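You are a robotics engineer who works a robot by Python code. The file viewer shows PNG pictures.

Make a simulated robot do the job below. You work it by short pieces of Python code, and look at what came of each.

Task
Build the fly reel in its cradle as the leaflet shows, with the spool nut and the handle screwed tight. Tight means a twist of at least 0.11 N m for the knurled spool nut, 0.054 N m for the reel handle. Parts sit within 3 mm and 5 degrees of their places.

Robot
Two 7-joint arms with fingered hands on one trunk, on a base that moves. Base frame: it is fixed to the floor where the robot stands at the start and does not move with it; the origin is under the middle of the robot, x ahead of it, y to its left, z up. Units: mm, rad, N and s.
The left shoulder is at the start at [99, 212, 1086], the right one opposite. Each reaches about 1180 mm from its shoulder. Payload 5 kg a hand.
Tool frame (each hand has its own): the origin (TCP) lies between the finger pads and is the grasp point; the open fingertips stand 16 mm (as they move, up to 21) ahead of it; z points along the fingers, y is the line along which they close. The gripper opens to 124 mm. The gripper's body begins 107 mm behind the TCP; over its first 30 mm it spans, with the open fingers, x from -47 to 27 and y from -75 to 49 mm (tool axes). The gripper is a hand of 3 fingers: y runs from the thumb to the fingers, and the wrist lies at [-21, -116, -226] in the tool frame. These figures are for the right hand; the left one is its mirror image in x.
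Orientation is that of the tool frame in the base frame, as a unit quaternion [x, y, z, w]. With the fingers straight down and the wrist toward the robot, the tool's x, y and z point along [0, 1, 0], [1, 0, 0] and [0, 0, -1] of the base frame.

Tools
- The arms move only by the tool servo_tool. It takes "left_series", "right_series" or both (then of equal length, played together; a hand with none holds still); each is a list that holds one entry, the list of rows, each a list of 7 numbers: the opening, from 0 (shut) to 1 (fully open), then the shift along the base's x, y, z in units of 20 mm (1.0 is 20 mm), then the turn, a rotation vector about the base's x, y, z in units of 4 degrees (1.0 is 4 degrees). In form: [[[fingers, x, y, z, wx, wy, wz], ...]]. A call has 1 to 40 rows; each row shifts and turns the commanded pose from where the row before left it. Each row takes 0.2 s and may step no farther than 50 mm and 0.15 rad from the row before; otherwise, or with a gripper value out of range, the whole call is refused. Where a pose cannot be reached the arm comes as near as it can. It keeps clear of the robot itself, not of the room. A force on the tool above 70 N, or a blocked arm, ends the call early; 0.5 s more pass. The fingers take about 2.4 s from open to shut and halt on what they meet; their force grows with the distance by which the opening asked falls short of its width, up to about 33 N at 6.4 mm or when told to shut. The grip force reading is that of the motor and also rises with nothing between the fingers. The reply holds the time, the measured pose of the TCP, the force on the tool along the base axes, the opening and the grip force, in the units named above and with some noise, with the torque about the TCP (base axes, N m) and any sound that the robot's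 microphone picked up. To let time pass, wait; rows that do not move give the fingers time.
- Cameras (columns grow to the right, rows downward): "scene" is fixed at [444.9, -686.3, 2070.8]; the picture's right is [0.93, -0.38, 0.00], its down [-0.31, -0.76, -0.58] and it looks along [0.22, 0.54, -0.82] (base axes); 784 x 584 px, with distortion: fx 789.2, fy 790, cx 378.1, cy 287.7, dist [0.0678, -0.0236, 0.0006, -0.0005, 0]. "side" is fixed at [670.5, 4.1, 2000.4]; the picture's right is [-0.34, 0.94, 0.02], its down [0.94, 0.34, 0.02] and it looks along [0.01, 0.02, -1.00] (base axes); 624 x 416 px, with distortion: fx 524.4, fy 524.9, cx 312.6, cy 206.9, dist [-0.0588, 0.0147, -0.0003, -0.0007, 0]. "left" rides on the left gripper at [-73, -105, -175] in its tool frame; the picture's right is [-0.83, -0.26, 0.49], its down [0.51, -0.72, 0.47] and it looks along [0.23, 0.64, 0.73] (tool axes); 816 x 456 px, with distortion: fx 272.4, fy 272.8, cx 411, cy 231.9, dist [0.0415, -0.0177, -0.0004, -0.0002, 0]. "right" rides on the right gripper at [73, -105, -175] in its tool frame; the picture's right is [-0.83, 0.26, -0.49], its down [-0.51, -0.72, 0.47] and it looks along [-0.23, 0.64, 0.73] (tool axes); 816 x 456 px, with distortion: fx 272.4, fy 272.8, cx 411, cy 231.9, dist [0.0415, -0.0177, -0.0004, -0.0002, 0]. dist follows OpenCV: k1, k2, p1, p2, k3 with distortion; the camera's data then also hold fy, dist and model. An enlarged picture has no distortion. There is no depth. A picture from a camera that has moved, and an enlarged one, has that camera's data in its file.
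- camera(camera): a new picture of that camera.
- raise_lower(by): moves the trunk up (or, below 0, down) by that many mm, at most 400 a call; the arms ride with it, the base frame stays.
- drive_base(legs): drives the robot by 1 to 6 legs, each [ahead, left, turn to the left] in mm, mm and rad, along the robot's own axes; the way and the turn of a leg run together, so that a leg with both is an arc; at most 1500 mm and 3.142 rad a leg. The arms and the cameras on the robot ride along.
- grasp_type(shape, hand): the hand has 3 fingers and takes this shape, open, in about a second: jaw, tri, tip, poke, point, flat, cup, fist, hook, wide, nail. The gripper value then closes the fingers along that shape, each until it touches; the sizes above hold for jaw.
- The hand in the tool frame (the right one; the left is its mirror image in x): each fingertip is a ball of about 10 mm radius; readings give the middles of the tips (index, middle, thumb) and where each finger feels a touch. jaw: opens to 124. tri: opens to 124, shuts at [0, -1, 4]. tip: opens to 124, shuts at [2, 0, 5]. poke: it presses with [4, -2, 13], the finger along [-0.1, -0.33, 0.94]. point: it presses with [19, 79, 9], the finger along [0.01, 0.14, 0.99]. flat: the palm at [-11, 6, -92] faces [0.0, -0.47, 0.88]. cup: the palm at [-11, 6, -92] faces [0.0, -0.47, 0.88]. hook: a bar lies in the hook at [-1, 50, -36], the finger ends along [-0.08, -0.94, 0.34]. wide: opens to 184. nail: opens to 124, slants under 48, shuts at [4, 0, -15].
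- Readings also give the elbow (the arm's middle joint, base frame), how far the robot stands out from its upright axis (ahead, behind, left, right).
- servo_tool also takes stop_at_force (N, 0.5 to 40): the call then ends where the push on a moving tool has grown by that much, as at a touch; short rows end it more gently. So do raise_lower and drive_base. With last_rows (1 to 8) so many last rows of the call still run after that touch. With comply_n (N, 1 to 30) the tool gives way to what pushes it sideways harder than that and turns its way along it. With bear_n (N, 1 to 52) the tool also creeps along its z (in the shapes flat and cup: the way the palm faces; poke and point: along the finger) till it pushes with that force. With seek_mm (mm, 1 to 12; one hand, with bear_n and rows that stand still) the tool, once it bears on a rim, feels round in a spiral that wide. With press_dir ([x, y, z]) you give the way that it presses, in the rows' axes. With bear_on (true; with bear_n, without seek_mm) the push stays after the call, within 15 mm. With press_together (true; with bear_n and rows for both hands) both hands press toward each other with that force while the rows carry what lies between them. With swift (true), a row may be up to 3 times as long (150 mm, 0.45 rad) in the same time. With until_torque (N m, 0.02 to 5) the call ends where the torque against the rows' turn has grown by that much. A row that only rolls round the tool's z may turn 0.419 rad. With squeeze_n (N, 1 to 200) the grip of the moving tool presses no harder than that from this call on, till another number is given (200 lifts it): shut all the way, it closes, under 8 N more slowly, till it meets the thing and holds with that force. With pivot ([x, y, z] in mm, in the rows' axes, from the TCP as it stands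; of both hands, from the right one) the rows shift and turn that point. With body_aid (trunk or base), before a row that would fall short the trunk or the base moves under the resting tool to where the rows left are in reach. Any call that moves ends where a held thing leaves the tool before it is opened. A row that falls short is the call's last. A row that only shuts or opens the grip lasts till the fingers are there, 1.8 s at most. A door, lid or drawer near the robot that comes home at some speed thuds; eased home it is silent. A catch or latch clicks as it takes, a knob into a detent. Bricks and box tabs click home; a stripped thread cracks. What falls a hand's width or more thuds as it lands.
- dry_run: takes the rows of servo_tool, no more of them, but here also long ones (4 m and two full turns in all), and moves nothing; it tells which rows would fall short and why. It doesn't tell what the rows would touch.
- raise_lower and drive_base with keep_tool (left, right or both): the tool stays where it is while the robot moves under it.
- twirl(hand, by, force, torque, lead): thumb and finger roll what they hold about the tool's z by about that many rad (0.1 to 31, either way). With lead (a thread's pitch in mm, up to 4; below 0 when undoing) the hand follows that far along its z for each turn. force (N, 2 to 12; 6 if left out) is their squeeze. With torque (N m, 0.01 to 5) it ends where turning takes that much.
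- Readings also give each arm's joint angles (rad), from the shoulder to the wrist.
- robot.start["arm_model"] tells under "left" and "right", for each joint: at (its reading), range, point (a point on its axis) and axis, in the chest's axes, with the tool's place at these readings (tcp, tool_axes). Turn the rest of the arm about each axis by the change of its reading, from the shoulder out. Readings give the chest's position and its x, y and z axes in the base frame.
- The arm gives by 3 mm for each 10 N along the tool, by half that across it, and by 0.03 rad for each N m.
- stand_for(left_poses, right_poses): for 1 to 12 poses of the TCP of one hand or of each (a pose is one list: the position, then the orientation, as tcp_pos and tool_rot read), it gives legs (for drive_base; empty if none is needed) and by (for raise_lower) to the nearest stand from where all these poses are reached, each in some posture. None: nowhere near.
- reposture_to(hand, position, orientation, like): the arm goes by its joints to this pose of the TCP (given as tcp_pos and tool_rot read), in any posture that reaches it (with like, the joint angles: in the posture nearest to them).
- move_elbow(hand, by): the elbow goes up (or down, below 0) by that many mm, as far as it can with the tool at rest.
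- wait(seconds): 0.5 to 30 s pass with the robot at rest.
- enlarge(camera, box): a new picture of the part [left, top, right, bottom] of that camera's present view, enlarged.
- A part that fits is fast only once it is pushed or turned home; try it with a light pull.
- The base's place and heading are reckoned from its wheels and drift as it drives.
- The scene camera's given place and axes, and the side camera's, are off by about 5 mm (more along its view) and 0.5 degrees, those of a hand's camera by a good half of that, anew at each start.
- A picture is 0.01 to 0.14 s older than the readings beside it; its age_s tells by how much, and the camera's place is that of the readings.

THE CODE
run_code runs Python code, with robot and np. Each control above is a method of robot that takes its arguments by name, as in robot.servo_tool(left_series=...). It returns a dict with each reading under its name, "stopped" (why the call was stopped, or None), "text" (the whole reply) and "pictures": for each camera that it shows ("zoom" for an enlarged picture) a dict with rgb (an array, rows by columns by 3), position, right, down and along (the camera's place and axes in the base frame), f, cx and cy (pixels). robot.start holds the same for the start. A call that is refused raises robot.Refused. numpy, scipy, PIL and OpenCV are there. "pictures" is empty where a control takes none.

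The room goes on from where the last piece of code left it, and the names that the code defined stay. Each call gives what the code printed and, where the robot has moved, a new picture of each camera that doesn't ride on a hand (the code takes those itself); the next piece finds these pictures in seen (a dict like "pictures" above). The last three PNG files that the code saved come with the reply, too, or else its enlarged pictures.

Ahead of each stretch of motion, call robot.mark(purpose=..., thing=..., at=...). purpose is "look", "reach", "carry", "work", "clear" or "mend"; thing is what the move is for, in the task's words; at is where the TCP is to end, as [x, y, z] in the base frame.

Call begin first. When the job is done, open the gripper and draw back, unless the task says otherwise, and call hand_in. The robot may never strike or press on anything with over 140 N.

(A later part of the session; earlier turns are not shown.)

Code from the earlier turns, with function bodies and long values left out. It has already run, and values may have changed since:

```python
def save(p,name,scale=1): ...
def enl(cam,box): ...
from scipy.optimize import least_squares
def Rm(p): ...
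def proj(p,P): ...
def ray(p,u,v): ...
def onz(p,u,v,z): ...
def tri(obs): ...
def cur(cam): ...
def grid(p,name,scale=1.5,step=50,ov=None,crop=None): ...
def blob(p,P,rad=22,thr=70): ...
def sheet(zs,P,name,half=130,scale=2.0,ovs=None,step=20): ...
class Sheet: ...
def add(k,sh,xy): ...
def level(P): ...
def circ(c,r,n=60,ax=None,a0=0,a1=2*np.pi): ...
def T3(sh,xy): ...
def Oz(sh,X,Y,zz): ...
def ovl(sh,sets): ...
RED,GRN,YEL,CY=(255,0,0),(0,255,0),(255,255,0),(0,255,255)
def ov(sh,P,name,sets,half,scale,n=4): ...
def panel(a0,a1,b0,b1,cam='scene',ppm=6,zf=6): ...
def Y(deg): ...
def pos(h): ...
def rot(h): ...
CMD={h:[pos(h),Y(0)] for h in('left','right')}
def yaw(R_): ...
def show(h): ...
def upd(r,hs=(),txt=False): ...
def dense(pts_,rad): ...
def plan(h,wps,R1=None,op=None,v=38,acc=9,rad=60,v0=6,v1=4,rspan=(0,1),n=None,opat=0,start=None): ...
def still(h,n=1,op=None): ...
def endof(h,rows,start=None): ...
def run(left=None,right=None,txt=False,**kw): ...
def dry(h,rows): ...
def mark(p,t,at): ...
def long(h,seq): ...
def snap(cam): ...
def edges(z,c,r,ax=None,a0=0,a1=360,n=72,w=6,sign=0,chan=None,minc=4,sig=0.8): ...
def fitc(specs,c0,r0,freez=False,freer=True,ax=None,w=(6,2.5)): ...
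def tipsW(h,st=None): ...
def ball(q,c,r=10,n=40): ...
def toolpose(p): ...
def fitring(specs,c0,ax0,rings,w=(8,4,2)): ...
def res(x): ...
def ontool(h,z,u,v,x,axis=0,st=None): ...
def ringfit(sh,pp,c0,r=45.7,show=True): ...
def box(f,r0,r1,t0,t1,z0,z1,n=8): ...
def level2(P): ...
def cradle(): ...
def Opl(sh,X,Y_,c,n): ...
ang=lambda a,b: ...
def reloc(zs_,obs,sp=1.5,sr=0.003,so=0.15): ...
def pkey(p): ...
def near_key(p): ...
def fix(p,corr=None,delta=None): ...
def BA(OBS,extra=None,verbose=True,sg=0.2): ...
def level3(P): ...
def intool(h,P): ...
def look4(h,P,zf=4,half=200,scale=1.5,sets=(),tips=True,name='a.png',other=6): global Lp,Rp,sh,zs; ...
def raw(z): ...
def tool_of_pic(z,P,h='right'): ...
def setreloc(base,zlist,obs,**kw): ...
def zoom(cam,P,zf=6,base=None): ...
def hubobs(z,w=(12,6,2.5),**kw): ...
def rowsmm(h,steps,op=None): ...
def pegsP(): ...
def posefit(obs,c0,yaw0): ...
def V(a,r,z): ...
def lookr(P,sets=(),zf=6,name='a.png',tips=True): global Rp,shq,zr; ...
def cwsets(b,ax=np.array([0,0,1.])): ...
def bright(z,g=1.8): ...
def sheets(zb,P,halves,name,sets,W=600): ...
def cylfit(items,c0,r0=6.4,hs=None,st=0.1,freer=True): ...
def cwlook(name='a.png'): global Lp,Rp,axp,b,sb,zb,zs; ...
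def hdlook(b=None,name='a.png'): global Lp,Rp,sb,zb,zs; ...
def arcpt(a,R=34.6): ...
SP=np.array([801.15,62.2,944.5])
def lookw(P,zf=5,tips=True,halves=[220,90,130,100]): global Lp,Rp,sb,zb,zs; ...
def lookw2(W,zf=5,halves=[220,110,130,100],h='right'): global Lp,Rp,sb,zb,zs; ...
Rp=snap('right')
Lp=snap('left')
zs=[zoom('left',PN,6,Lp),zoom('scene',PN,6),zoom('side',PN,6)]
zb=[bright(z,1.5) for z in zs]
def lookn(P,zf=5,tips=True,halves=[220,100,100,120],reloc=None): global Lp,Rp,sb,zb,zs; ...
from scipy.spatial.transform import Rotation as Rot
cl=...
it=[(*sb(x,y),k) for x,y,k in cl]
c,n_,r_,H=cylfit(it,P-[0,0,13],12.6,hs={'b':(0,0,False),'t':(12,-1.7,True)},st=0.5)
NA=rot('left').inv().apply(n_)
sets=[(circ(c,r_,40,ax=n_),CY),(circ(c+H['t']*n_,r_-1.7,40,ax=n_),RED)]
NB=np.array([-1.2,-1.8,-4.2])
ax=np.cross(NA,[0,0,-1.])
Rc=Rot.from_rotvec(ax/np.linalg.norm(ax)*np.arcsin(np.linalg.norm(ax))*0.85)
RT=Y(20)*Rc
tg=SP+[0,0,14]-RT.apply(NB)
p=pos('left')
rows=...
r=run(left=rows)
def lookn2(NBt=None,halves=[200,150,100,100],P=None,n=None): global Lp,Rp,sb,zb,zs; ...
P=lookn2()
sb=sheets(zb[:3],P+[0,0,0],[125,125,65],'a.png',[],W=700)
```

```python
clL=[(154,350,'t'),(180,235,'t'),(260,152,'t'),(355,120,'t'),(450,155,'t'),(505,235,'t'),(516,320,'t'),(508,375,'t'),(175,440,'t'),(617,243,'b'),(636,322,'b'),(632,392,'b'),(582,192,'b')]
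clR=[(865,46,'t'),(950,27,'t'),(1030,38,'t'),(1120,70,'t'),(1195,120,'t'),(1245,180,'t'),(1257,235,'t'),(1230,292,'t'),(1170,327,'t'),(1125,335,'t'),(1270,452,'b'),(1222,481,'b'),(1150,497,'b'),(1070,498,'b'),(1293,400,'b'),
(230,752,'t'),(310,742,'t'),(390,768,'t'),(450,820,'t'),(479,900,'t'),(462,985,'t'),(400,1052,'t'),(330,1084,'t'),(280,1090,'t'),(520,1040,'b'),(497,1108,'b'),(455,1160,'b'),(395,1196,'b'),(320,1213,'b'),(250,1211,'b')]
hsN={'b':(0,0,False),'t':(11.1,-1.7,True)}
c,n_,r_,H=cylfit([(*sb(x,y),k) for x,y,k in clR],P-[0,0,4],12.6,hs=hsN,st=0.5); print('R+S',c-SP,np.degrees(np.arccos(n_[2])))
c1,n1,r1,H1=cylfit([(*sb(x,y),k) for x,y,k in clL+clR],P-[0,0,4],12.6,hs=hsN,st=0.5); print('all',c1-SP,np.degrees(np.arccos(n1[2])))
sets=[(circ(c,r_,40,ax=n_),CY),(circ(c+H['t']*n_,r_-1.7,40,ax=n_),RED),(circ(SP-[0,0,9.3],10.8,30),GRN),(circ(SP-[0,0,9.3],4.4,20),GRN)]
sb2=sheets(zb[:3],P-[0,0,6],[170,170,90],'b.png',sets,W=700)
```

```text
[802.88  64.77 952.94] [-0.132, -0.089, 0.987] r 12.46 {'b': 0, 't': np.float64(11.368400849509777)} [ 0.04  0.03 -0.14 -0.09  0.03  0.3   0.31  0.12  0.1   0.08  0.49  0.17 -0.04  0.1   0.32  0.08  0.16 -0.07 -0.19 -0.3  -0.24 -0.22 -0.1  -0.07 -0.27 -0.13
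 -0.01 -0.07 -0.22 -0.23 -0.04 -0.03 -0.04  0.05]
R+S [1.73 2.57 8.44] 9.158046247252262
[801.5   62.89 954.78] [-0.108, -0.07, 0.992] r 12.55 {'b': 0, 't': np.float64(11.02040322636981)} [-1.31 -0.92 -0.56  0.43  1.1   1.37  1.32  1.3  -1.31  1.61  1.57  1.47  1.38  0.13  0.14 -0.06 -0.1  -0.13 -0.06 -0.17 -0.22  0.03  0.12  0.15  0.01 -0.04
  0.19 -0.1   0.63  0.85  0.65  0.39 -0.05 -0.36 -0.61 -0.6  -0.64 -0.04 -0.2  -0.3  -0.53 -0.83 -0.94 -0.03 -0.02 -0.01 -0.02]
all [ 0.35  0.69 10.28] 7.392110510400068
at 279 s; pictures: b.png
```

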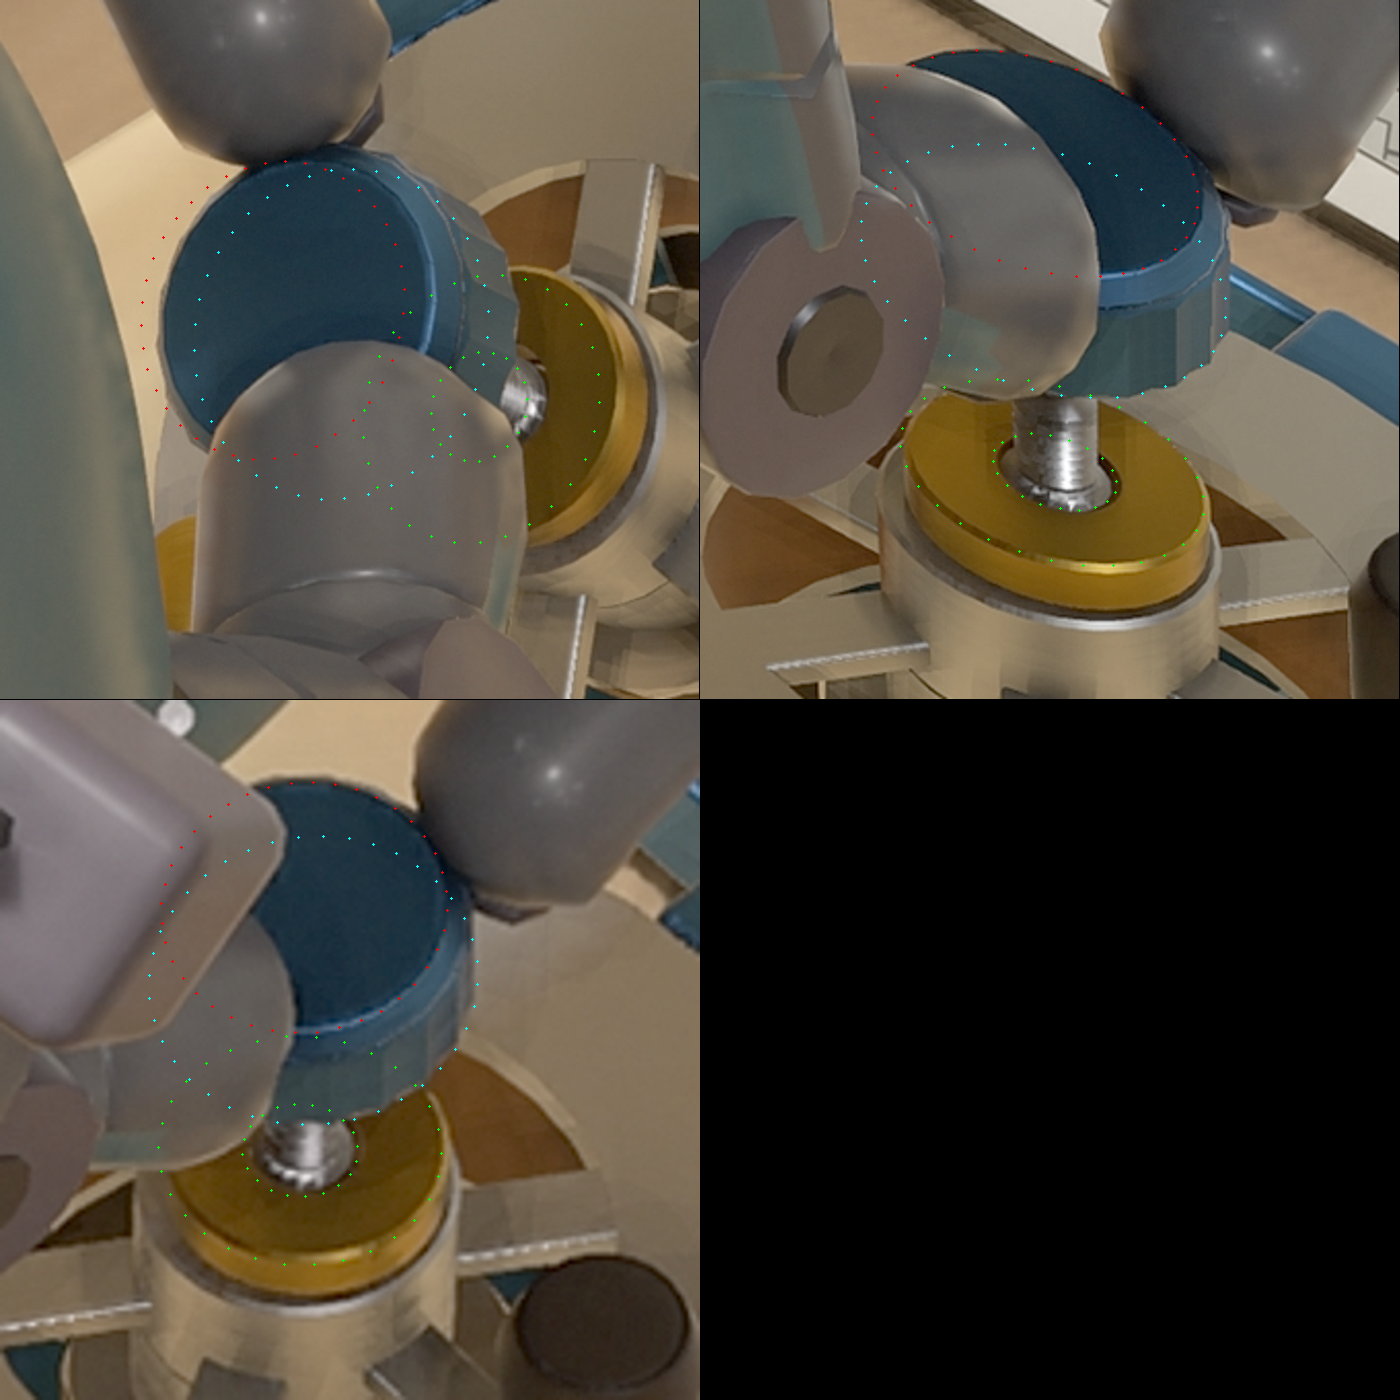

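```python
WC=SP-[0,0,9.3]
wc={0:[(520,268),(580,292),(612,350),(617,400),(600,460),(565,508),(530,527)],
    1:[(905,455),(950,528),(1070,569),(1160,555),(1208,500),(1180,435)],
    2:[(185,1215),(250,1252),(320,1256),(400,1232),(442,1160),(435,1105)]}
def pixoff(z,uv,C,R):
    U=proj(fix(z),circ(C,R,360)); uv=np.array(uv)
    def res(x):
        o=[]
        for p in uv-x:
            i=np.argmin(((U-p)**2).sum(1)); t=U[(i+1)%360]-U[i-1]; t/=np.linalg.norm(t); e=p-U[i]; o.append(t[0]*e[1]-t[1]*e[0])
        return np.array(o)
    s=least_squares(res,[0.1,0.1],diff_step=None,x_scale=1.0,jac='2-point'); return s.x,s.fun
OFF={}
for k,v in wc.items():
    it_=[sb2(x,y) for x,y in v]; z=it_[0][0]
    o,f=pixoff(z,[i[1:] for i in it_],WC,10.7); OFF[id(z)]=o; print(k,o,f.round(1))
its=[]
for x,y,k in clL+clR:
    z,u,v=sb(x,y); o=OFF[id(z)]; its.append((z,u-o[0],v-o[1],k))
c,n_,r_,H=cylfit(its,P-[0,0,4],12.6,hs=hsN,st=0.5); print('reg',c-SP,np.degrees(np.arccos(n_[2])))
print('in tool',intool('left',c),rot('left').inv().apply(n_))
```

```text
0 [ 9.64 -3.16] [ 0.8  0.7 -0.9 -0.5 -0.   1.3  0.2]
1 [1.7  1.15] [ 0.8  5.1  2.  -2.1  1.   5.7]
2 [ 0.52 -0.95] [ 1.3  0.1 -1.   0.5  0.1  0.8]
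[801.51  63.26 954.66] [-0.12, -0.061, 0.991] r 12.63 {'b': 0, 't': np.float64(10.981715176531901)} [-0.14 -0.07 -0.3  -0.02  0.09  0.17  0.14  0.2  -0.16  0.3   0.29  0.29  0.13  0.08  0.15 -0.04 -0.09 -0.11 -0.   -0.06 -0.12  0.04  0.07  0.12 -0.03 -0.11
  0.09 -0.18  0.1   0.33  0.2   0.1  -0.04 -0.05 -0.13 -0.13 -0.2  -0.05  0.    0.04 -0.11 -0.39 -0.53 -0.04 -0.02  0.01 -0.02]
reg [ 0.36  1.06 10.16] 7.749524604471787
in tool [-0.1  -2.17 -0.27] [ 0.02 -0.17 -0.98]
at 279 s; pictures: none, as the robot has not moved
```

```python
NB=intool('left',c); NA=rot('left').inv().apply(n_)
ax=np.cross(n_,[0,0,1.]); rv=np.degrees(ax)*0.95
d=SP+[0,0,2.8]-c
mark('carry','knurled spool nut',pos('left')+d)
fr=[.2,.3,.3,.2]
r=run(left=rowsmm('left',[(*(d*f),*(rv*f)) for f in fr]),pivot=(c-pos('left')).tolist()); print(r.get('left_touch'))
P=lookn2(n=rot('left').apply(NA)); print(rot('left').apply(NA))
sb=sheets(zb[:3],P+[0,0,0],[150,140,75],'b.png',[],W=700)
```

```text
t 279.9 stopped: None {'left_touch': [[-1.7, 9.7, -6.8], None, [0.2, -14.0, -7.1]], "left joints allow a turn about the tool's z of": [3.316, -2.094]}
left pos [802.2  63.9 948.2] cmd-meas [-0.32 -0.93 -1.28] yaw 19.80 zax [-0.1628, -0.034, -0.9861] F [-0.8, -0.7, -0.6] M [-0.01, 0.01, -0.03] gap 16.5 gf 4.9
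   tips [[-5.9, 17.1, -13.7], [12.5, -3.3, -69.2], [-3.4, -22.0, -16.6]] q [2.187, 0.55, -1.292, 1.726, 1.096, -1.799, 1.388] elbow [527.5, 432.6, 1071.7]
[[-1.7, 9.7, -6.8], None, [0.2, -14.0, -7.1]]
pred bottom-SP [-0.89  0.89  4.33]
[-0.01 -0.01  1.  ]
at 280 s; pictures: scene, side, a.png, b.png
```

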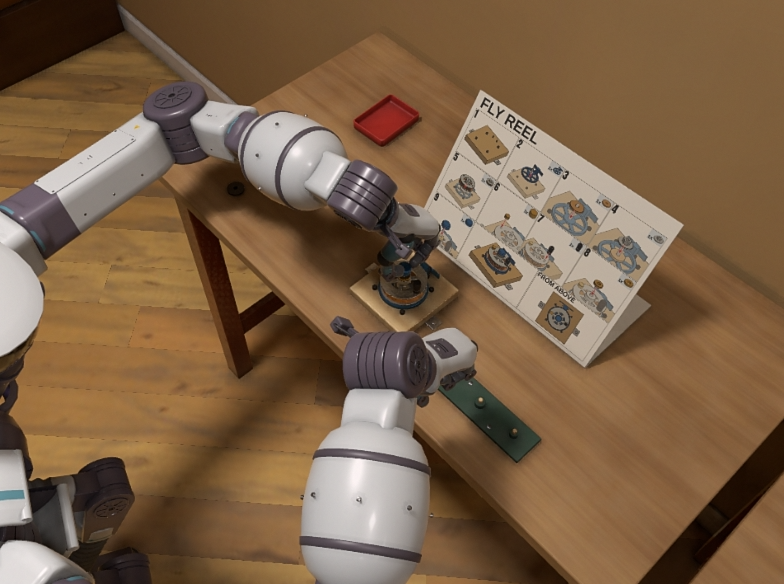

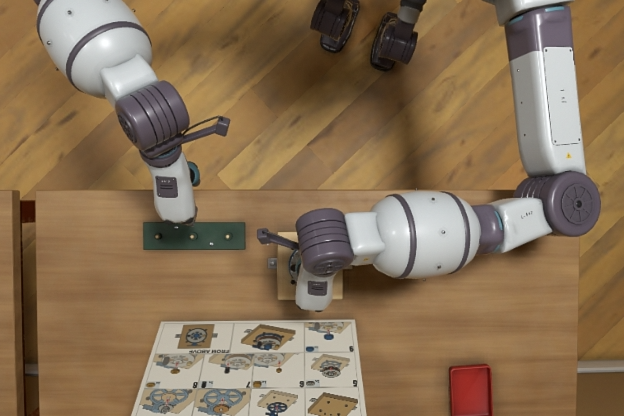

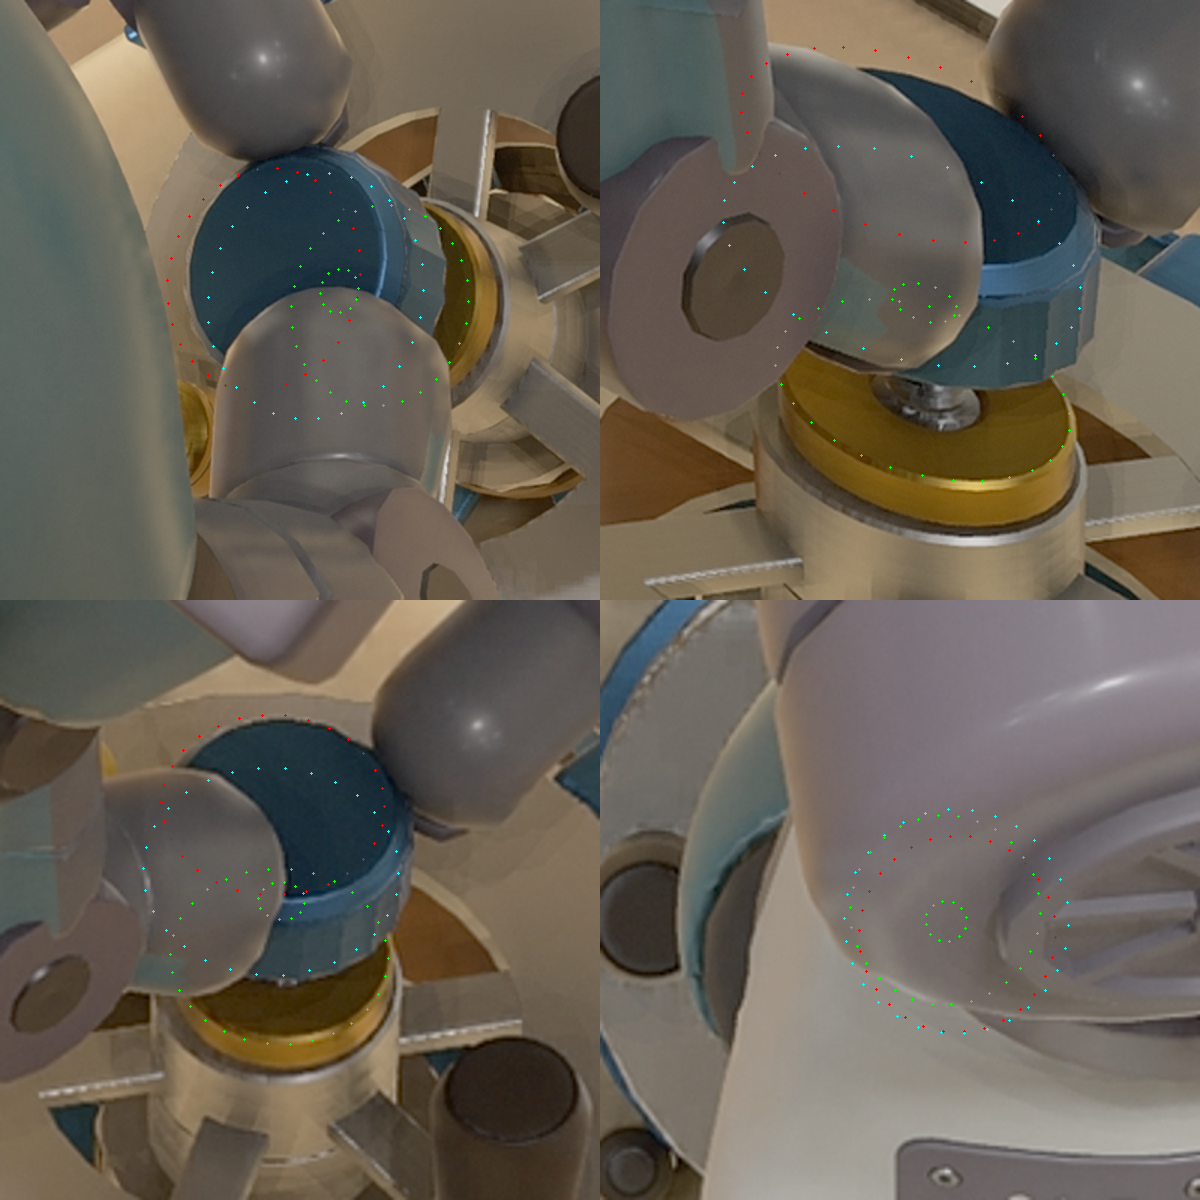

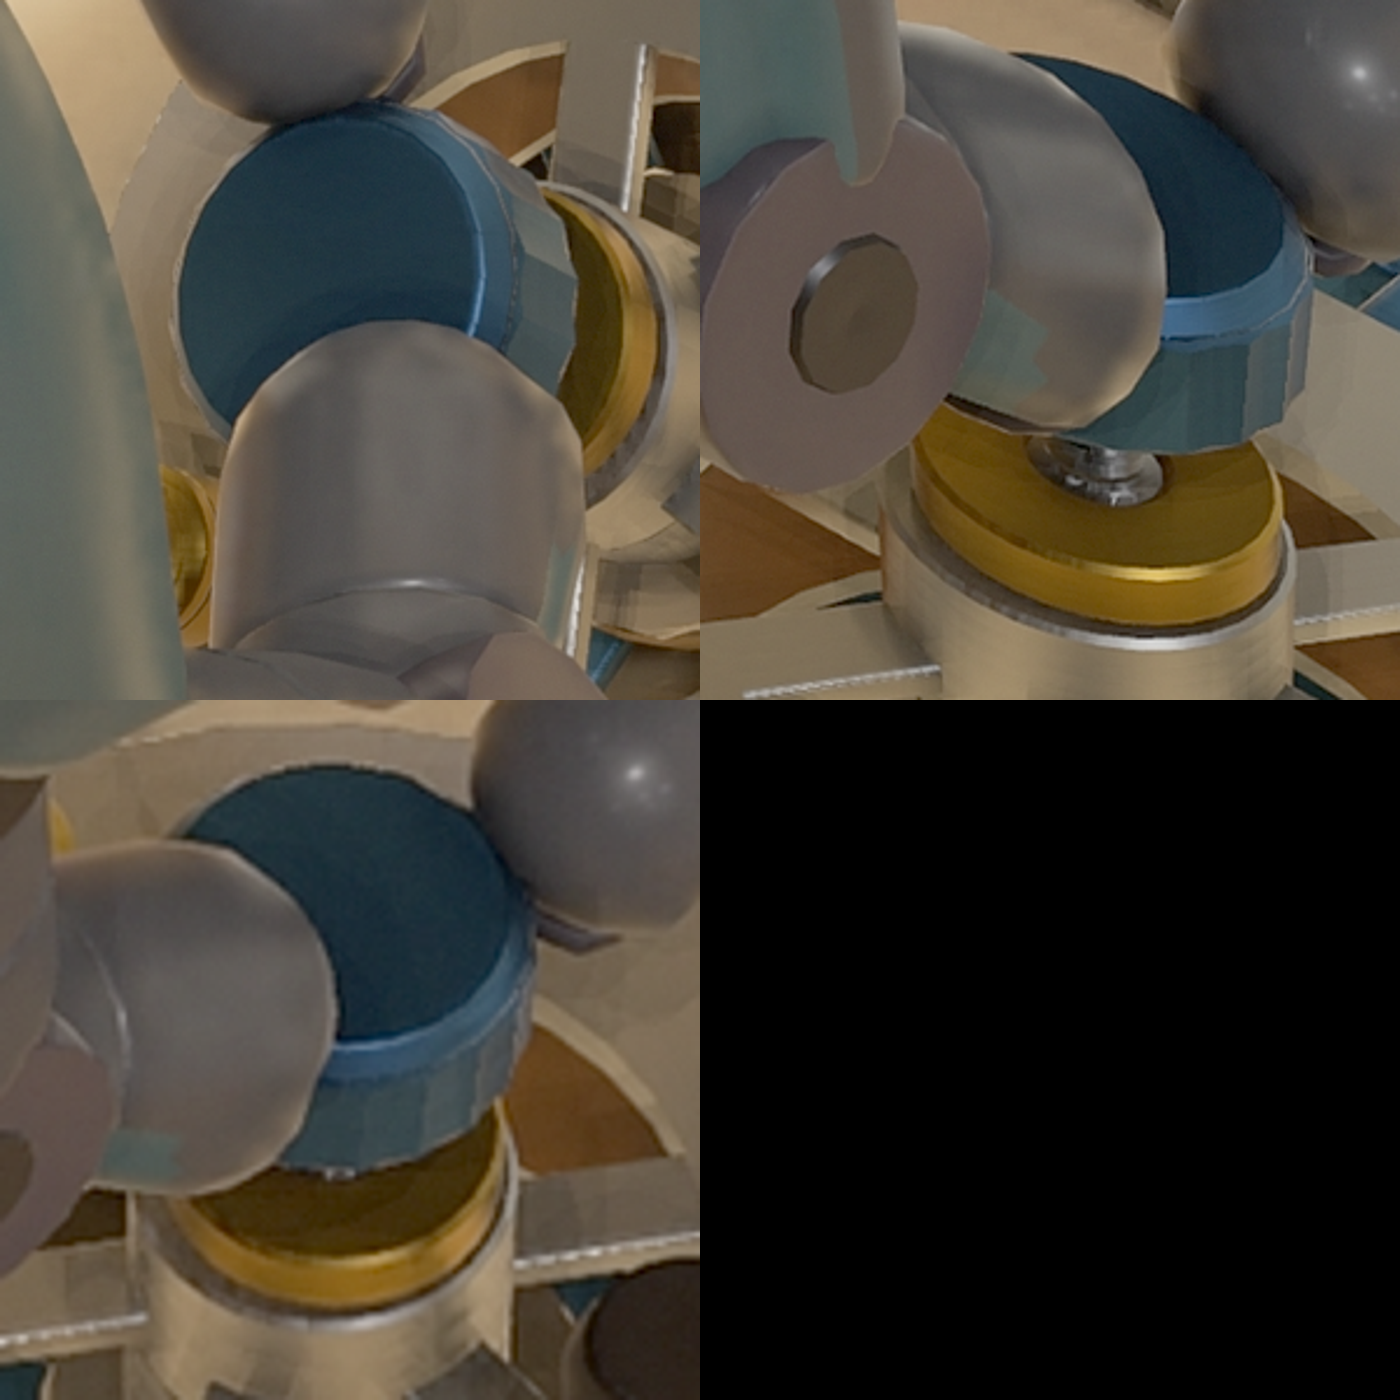

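```python
wc={0:[(548,195),(590,222),(618,280),(623,340),(606,400),(585,435)],
    1:[(917,435),(940,490),(1020,545),(1140,574),(1230,556),(1277,500),(1265,460)],
    2:[(190,1198),(250,1240),(320,1257),(390,1250),(450,1220),(495,1160),(500,1120)]}
clL=[(179,310,'t'),(195,225,'t'),(255,150,'t'),(350,116,'t'),(420,143,'t'),(468,215,'t'),(479,280,'t'),(472,325,'t'),(200,388,'t'),(562,222,'b'),(577,283,'b'),(575,345,'b'),(535,180,'b')]
clR=[(1020,54,'t'),(1090,67,'t'),(1160,93,'t'),(1230,138,'t'),(1277,190,'t'),(1281,245,'t'),(1245,283,'t'),(1175,300,'t'),(1282,420,'b'),(1243,443,'b'),(1180,453,'b'),(1110,447,'b'),(1304,385,'b'),
(200,822,'t'),(260,780,'t'),(330,766,'t'),(410,782,'t'),(480,835,'t'),(509,900,'t'),(490,975,'t'),(430,1025,'t'),(350,1044,'t'),(530,1035,'b'),(502,1090,'b'),(460,1130,'b'),(400,1160,'b'),(340,1169,'b'),(285,1165,'b')]
OFF={}
for k,v in wc.items():
    it_=[sb(x,y) for x,y in v]; z=it_[0][0]
    o,f=pixoff(z,[i[1:] for i in it_],WC,10.5); OFF[id(z)]=o; print(k,o,f.round(1))
its=[]
for x,y,k in clL+clR:
    z,u,v=sb(x,y); o=OFF[id(z)]; its.append((z,u-o[0],v-o[1],k))
c,n_,r_,H=cylfit(its,P-[0,0,1],12.6,hs=hsN,st=0.5); print('reg',c-SP,np.degrees(np.arccos(n_[2])))
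print('in tool',intool('left',c),rot('left').inv().apply(n_))
```

```text
0 [ 6.53 -6.85] [-0.6  1.  -0.2 -0.3 -0.3  0.3]
1 [1.42 3.28] [-0.2  1.7  0.9  0.1 -1.6  1.1  1.2]
2 [ 1.14 -1.67] [ 1.   0.1 -0.3 -0.3 -0.2  0.5  0.6]
[800.58  62.13 948.05] [0.003, -0.013, 1.0] r 12.56 {'b': 0, 't': np.float64(11.075822343355282)} [ 0.01 -0.02 -0.22 -0.08 -0.14 -0.2  -0.    0.04  0.03  0.07  0.1   0.24 -0.04  0.09 -0.03 -0.05 -0.06  0.2   0.09  0.08  0.14  0.07  0.15  0.07 -0.02  0.02
 -0.12  0.06  0.13  0.05 -0.06  0.06  0.05 -0.09 -0.2   0.2  -0.15 -0.24 -0.16 -0.16 -0.09  0.   -0.   -0.01 -0.  ]
reg [-0.57 -0.07  3.55] 0.7741007388015935
in tool [-1.13 -2.07  0.47] [ 0.01 -0.17 -0.99]
at 280 s; pictures: none, as the robot has not moved
```

```python
NB=intool('left',c); NA=rot('left').inv().apply(n_)
mark('carry','knurled spool nut',pos('left')+[0.5,0.05,-8])
st=[(0.5,0.05,-1.5),(0,0,-1.5),(0,0,-1.2),(0,0,-1),(0,0,-1),(0,0,-1),(0,0,-0.8),(0,0,-0.8),(0,0,-0.7),(0,0,-0.7),(0,0,-0.7)]
r=run(left=rowsmm('left',st),stop_at_force=2.0); print(r.get('left_touch'))
P=lookn2(n=rot('left').apply(NA))
sb=sheets(zb[:3],P+[0,0,0],[150,140,75],'b.png',[],W=700)
```

```text
t 281.2 stopped: stopped in row 4 (left hand): the force on the tool changed by as much as was asked; the commanded pose now lies on the row's line, as far along as the tool got {'left_touch': [[-0.3, 10.2, -6.3], None, [-0.5, -14.1, -6.8]], "left joints allow a turn about the tool's z of": [3.316, -2.094], 'stopped in row 4 (left hand)': "the force on the tool changed by as much as was asked; the commanded pose now lies on the row's line, as far along as the tool got"}
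left pos [803.4  63.6 944.1] cmd-meas [0. 0. 0.] yaw 19.80 zax [-0.1628, -0.034, -0.9861] F [-0.7, -0.3, -0.8] M [0.03, -0.04, 0.0] gap 16.4 gf 5.1
   tips [[-5.9, 17.1, -13.7], [12.5, -3.3, -69.2], [-3.4, -22.0, -16.6]] q [2.183, 0.55, -1.293, 1.726, 1.091, -1.798, 1.389] elbow [526.4, 432.4, 1072.7]
[[-0.3, 10.2, -6.3], None, [-0.5, -14.1, -6.8]]
pred bottom-SP [ 0.63 -0.37 -0.55]
at 281 s; pictures: scene, side, a.png, b.png
```

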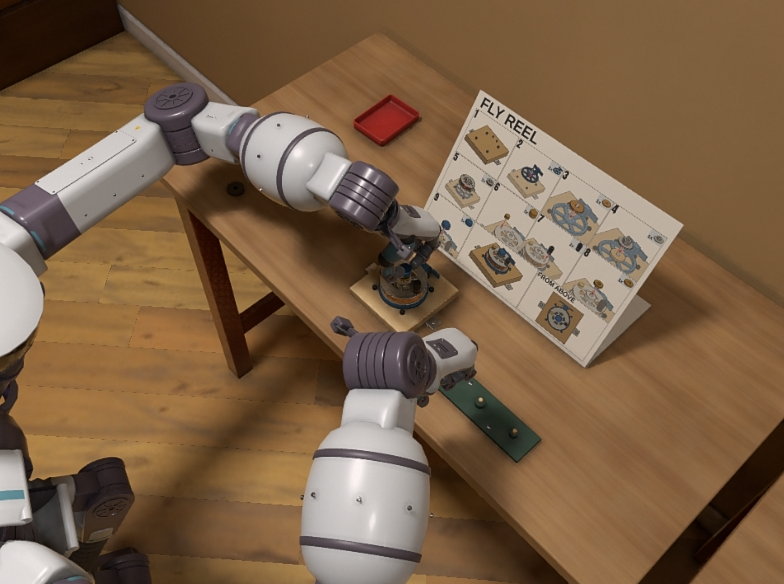

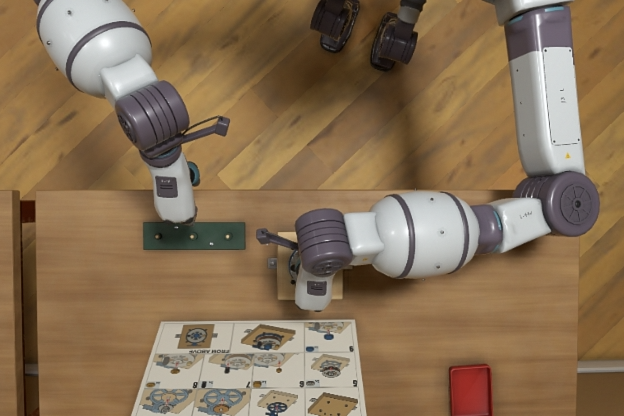

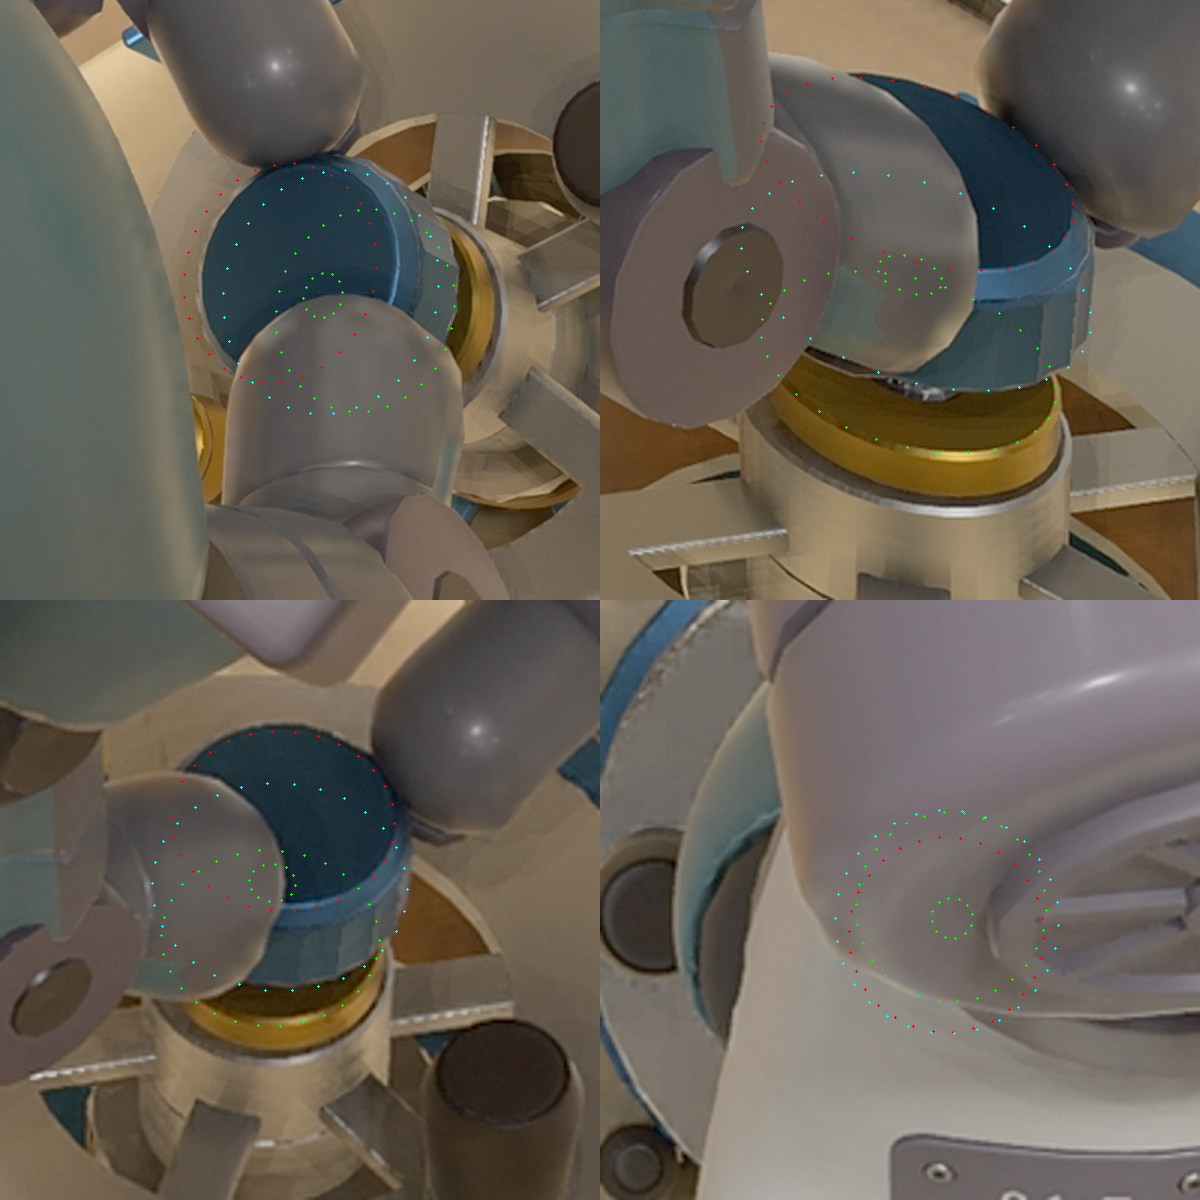

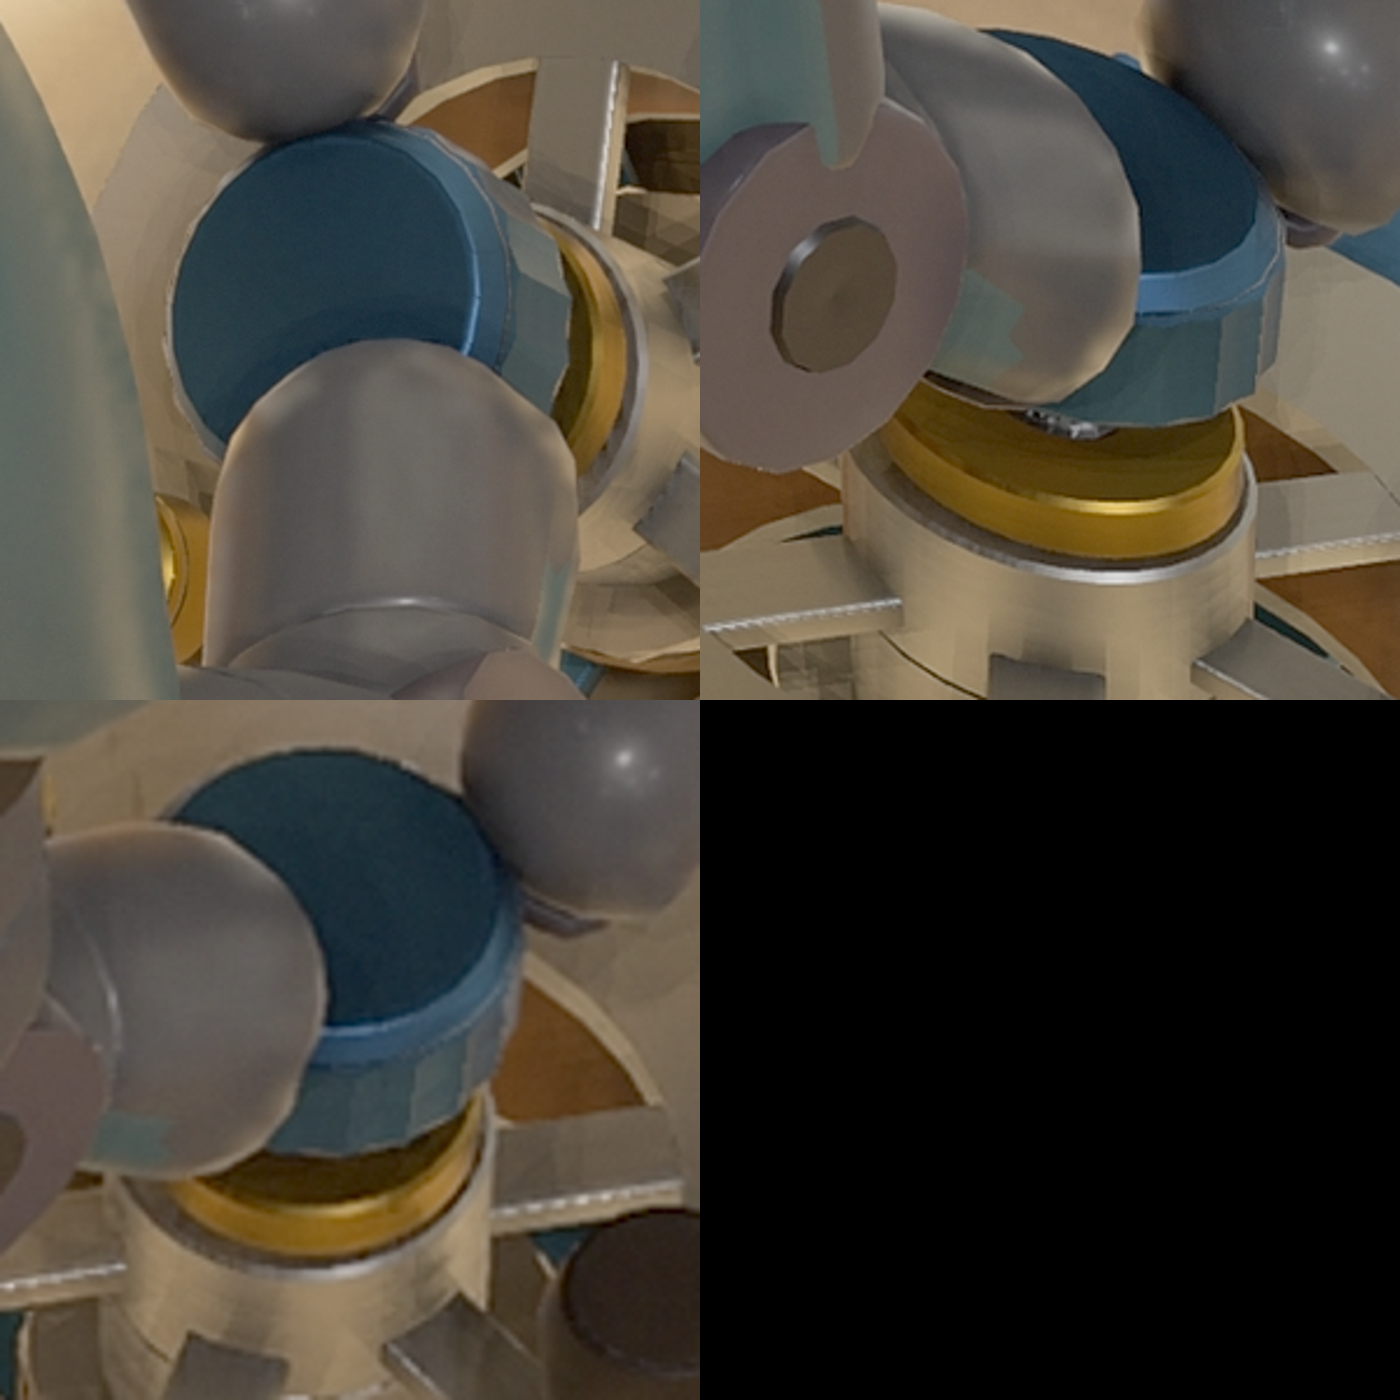

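```python
def regfit(wc,cl,c0):
    OFF={}
    for k,v in wc.items():
        it_=[sb(x,y) for x,y in v]; z=it_[0][0]
        o,f=pixoff(z,[i[1:] for i in it_],WC,10.5); OFF[id(z)]=o; print(k,o,f.round(1))
    its=[]
    for x,y,k in cl:
        z,u,v=sb(x,y); o=OFF[id(z)]; its.append((z,u-o[0],v-o[1],k))
    c,n_,r_,H=cylfit(its,c0,12.6,hs=hsN,st=0.5); print('reg',c-SP,np.degrees(np.arccos(n_[2])))
    print('in tool',intool('left',c),rot('left').inv().apply(n_)); return c,n_
wc={0:[(562,252),(583,290),(591,330),(586,385),(566,430)],
    1:[(890,420),(940,462),(1020,497),(1110,507),(1190,492),(1238,440),(1237,410)],
    2:[(175,1180),(230,1212),(290,1222),(360,1213),(420,1182),(465,1135),(475,1100)]}
clL=[(174,320,'t'),(190,240,'t'),(250,168,'t'),(345,136,'t'),(415,162,'t'),(463,235,'t'),(475,298,'t'),(468,345,'t'),(195,405,'t'),(557,243,'b'),(571,303,'b'),(568,365,'b'),(530,200,'b')]
clR=[(990,31,'t'),(1060,41,'t'),(1130,66,'t'),(1200,110,'t'),(1250,165,'t'),(1255,220,'t'),(1218,258,'t'),(1148,275,'t'),(1255,392,'b'),(1216,415,'b'),(1153,425,'b'),(1083,420,'b'),(1276,358,'b'),
(190,805,'t'),(250,763,'t'),(320,750,'t'),(400,765,'t'),(470,818,'t'),(498,885,'t'),(479,958,'t'),(420,1009,'t'),(340,1028,'t'),(519,1020,'b'),(491,1075,'b'),(450,1115,'b'),(390,1145,'b'),(330,1154,'b'),(275,1150,'b')]
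c,n_=regfit(wc,clL+clR,P)
```

```text
0 [12.66 -4.97] [-0.4  0.2  0.3  0.3 -0.5]
1 [0.59 3.99] [ 3.2  2.   0.8 -1.5 -1.8  1.5  3.3]
2 [0.14 1.92] [ 1.3  0.7 -0.3 -0.9 -1.   0.8  1.3]
[801.07  61.22 945.86] [-0.013, -0.014, 1.0] r 12.59 {'b': 0, 't': np.float64(10.861841626584578)} [-0.33 -0.31 -0.55 -0.34 -0.13 -0.05  0.27  0.34 -0.26  0.16  0.28  0.44 -0.06  0.02 -0.05 -0.12 -0.18  0.08  0.08 -0.    0.01  0.07  0.19  0.11  0.08 -0.14
  0.14  0.68  0.88  0.98  0.84  0.61  0.05 -0.55 -1.05  0.45 -0.16 -0.46 -0.61 -0.79 -0.83 -0.   -0.   -0.   -0.05]
reg [-0.08 -0.98  1.36] 1.103713982728992
in tool [-1.42 -3.25 -1.27] [ 0.01 -0.18 -0.98]
at 281 s; pictures: none, as the robot has not moved
```

```python
zL=sb(100,100)[0]; zR=sb(800,100)[0]; zS=sb(100,800)[0]
hub=[(545,208),(600,243),(635,300),(645,360),(635,430),(610,480),(585,505)]
it_=[sb(x,y) for x,y in hub]
for Rh in (11.6,11.9):
    o,f=pixoff(zL,[i[1:] for i in it_],SP-[0,0,14.4],Rh); print(Rh,o,f.round(1))
o,f=pixoff(zL,[i[1:] for i in it_],SP-[0,0,14.4],11.75)
OFF={id(zL):o,id(zR):np.array([1.4,3.0]),id(zS):np.array([0.9,-1.3])}
its=[]
for x,y,k in clL+clR:
    z,u,v=sb(x,y); o=OFF[id(z)]; its.append((z,u-o[0],v-o[1],k))
c,n_,r_,H=cylfit(its,P,12.6,hs=hsN,st=0.5); print('reg',c-SP,np.degrees(np.arccos(n_[2])))
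print('in tool',intool('left',c),rot('left').inv().apply(n_))
```

```text
11.6 [17.79 -1.36] [ 1.5  0.1 -0.7 -1.2 -0.1  1.1  0.8]
11.9 [15.67 -0.97] [ 0.7  0.1 -0.3 -0.7  0.1  0.8  0.1]
[801.61  62.08 944.43] [-0.001, -0.02, 1.0] r 12.54 {'b': 0, 't': np.float64(11.215917578279349)} [ 0.19  0.29  0.04 -0.01 -0.13 -0.31 -0.06 -0.01  0.11 -0.06 -0.09 -0.01 -0.1   0.12  0.05 -0.02 -0.09  0.11  0.02 -0.08  0.01 -0.07 -0.02 -0.1  -0.11 -0.1
 -0.3  -0.19 -0.18 -0.15 -0.13  0.07  0.19  0.18  0.05  0.3   0.08  0.08  0.18  0.16  0.21 -0.   -0.01 -0.02  0.02]
reg [ 0.46 -0.12 -0.07] 1.1759518076071995
in tool [-0.82 -2.22  0.02] [ 0.   -0.17 -0.98]
at 281 s; pictures: none, as the robot has not moved
```

```python
NB=intool('left',c); NA=rot('left').inv().apply(n_)
mark('carry','knurled spool nut',pos('left')+[-0.4,0.1,-4.5])
st=[(-0.4,0.1,-0.5),(0,0,-0.8),(0,0,-0.8),(0,0,-0.8),(0,0,-0.8),(0,0,-0.8),(0,0,-0.7),(0,0,-0.7),(0,0,-0.7),(0,0,-0.7)]
r=run(left=rowsmm('left',st),stop_at_force=3.0); print(r.get('left_touch'))
P=lookn2(n=rot('left').apply(NA))
```

```text
t 283.6 stopped: stopped in row 9 (left hand): the force on the tool changed by as much as was asked; the commanded pose now lies on the row's line, as far along as the tool got {'left_touch': [[0.0, 8.4, -5.8], None, [0.7, -15.0, -5.0]], "left joints allow a turn about the tool's z of": [3.491, -2.094], 'stopped in row 9 (left hand)': "the force on the tool changed by as much as was asked; the commanded pose now lies on the row's line, as far along as the tool got"}
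left pos [802.9  62.6 939.9] cmd-meas [0. 0. 0.] yaw 19.79 zax [-0.1612, -0.0351, -0.9863] F [-0.3, -0.1, 1.3] M [0.04, -0.01, 0.01] gap 14.8 gf 5.2
   tips [[-4.7, 16.0, -13.8], [12.5, -3.3, -69.2], [-2.7, -21.7, -14.9]] q [2.176, 0.55, -1.293, 1.728, 1.086, -1.796, 1.389] elbow [528.6, 431.0, 1068.3]
[[0.0, 8.4, -5.8], None, [0.7, -15.0, -5.0]]
pred bottom-SP [-0.04 -1.12 -4.27]
at 284 s; pictures: scene, side, a.png
```

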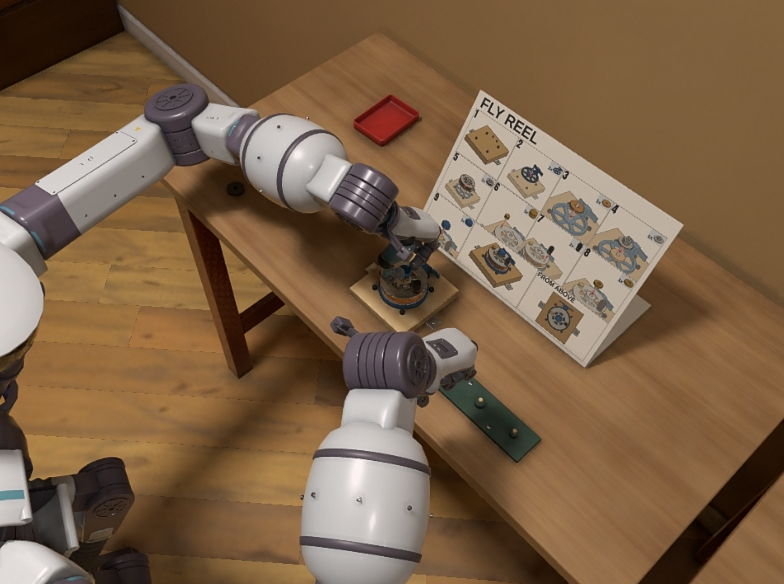

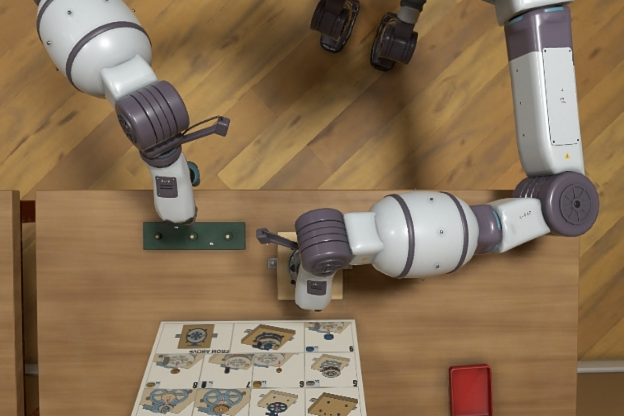

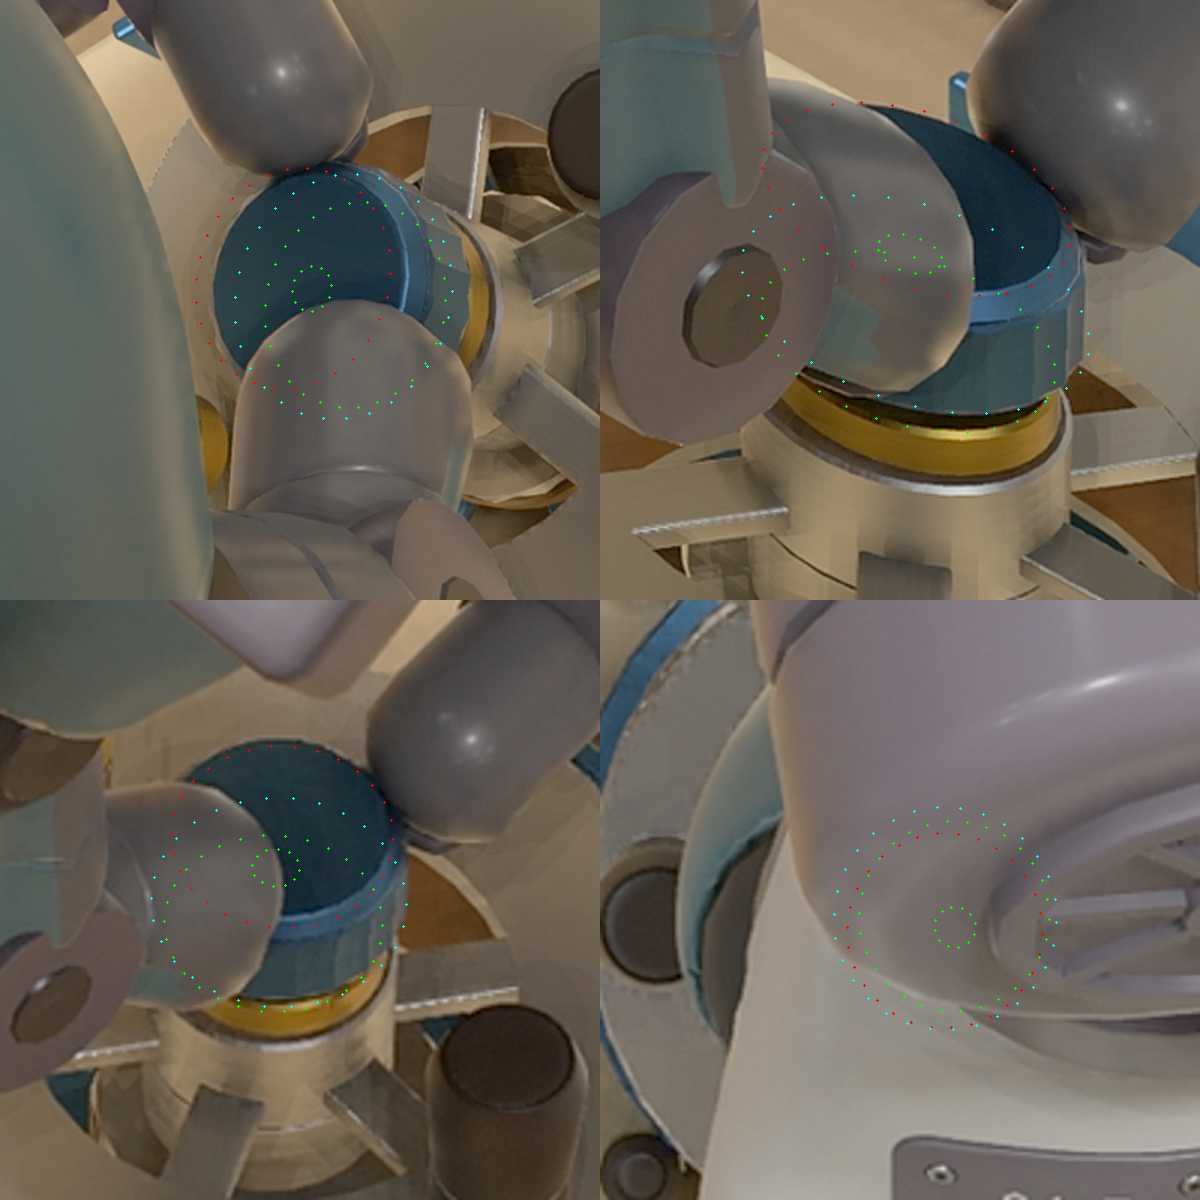

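```python
CMD['left']=[pos('left'),rot('left')]
cN=pos('left')+rot('left').apply(NB); cN=(cN+np.r_[SP[:2],cN[2]])/2
mark('work','knurled spool nut',pos('left'))
r=run(left=rowsmm('left',[(0,0,0,0,0,-7)]*5),pivot=(cN-pos('left')).tolist(),bear_n=2,press_dir=[0,0,-1],squeeze_n=5); print(r.get('left_touch'))
P=lookn2(P=np.r_[SP[:2],940])
```

```text
t 285.1 stopped: None {'left_touch': [[-0.1, 9.6, -6.2], None, [0.5, -15.1, -4.2]], "left joints allow a turn about the tool's z of": [2.793, -2.618]}
left pos [803.8  62.3 940.2] cmd-meas [0. 0. 0.] yaw -14.99 zax [-0.1537, 0.063, -0.9861] F [0.7, -0.7, 0.3] M [-0.04, -0.06, -0.02] gap 14.7 gf 5.1
   tips [[-4.7, 16.0, -13.8], [12.5, -3.3, -69.2], [-3.6, -22.1, -15.0]] q [2.133, 0.614, -1.232, 1.733, 1.19, -1.55, 0.782] elbow [514.0, 460.9, 1052.7]
[[-0.1, 9.6, -6.2], None, [0.5, -15.1, -4.2]]
pred bottom-SP [ 0.   0.  -4.5]
at 285 s; pictures: scene, side, a.png
```

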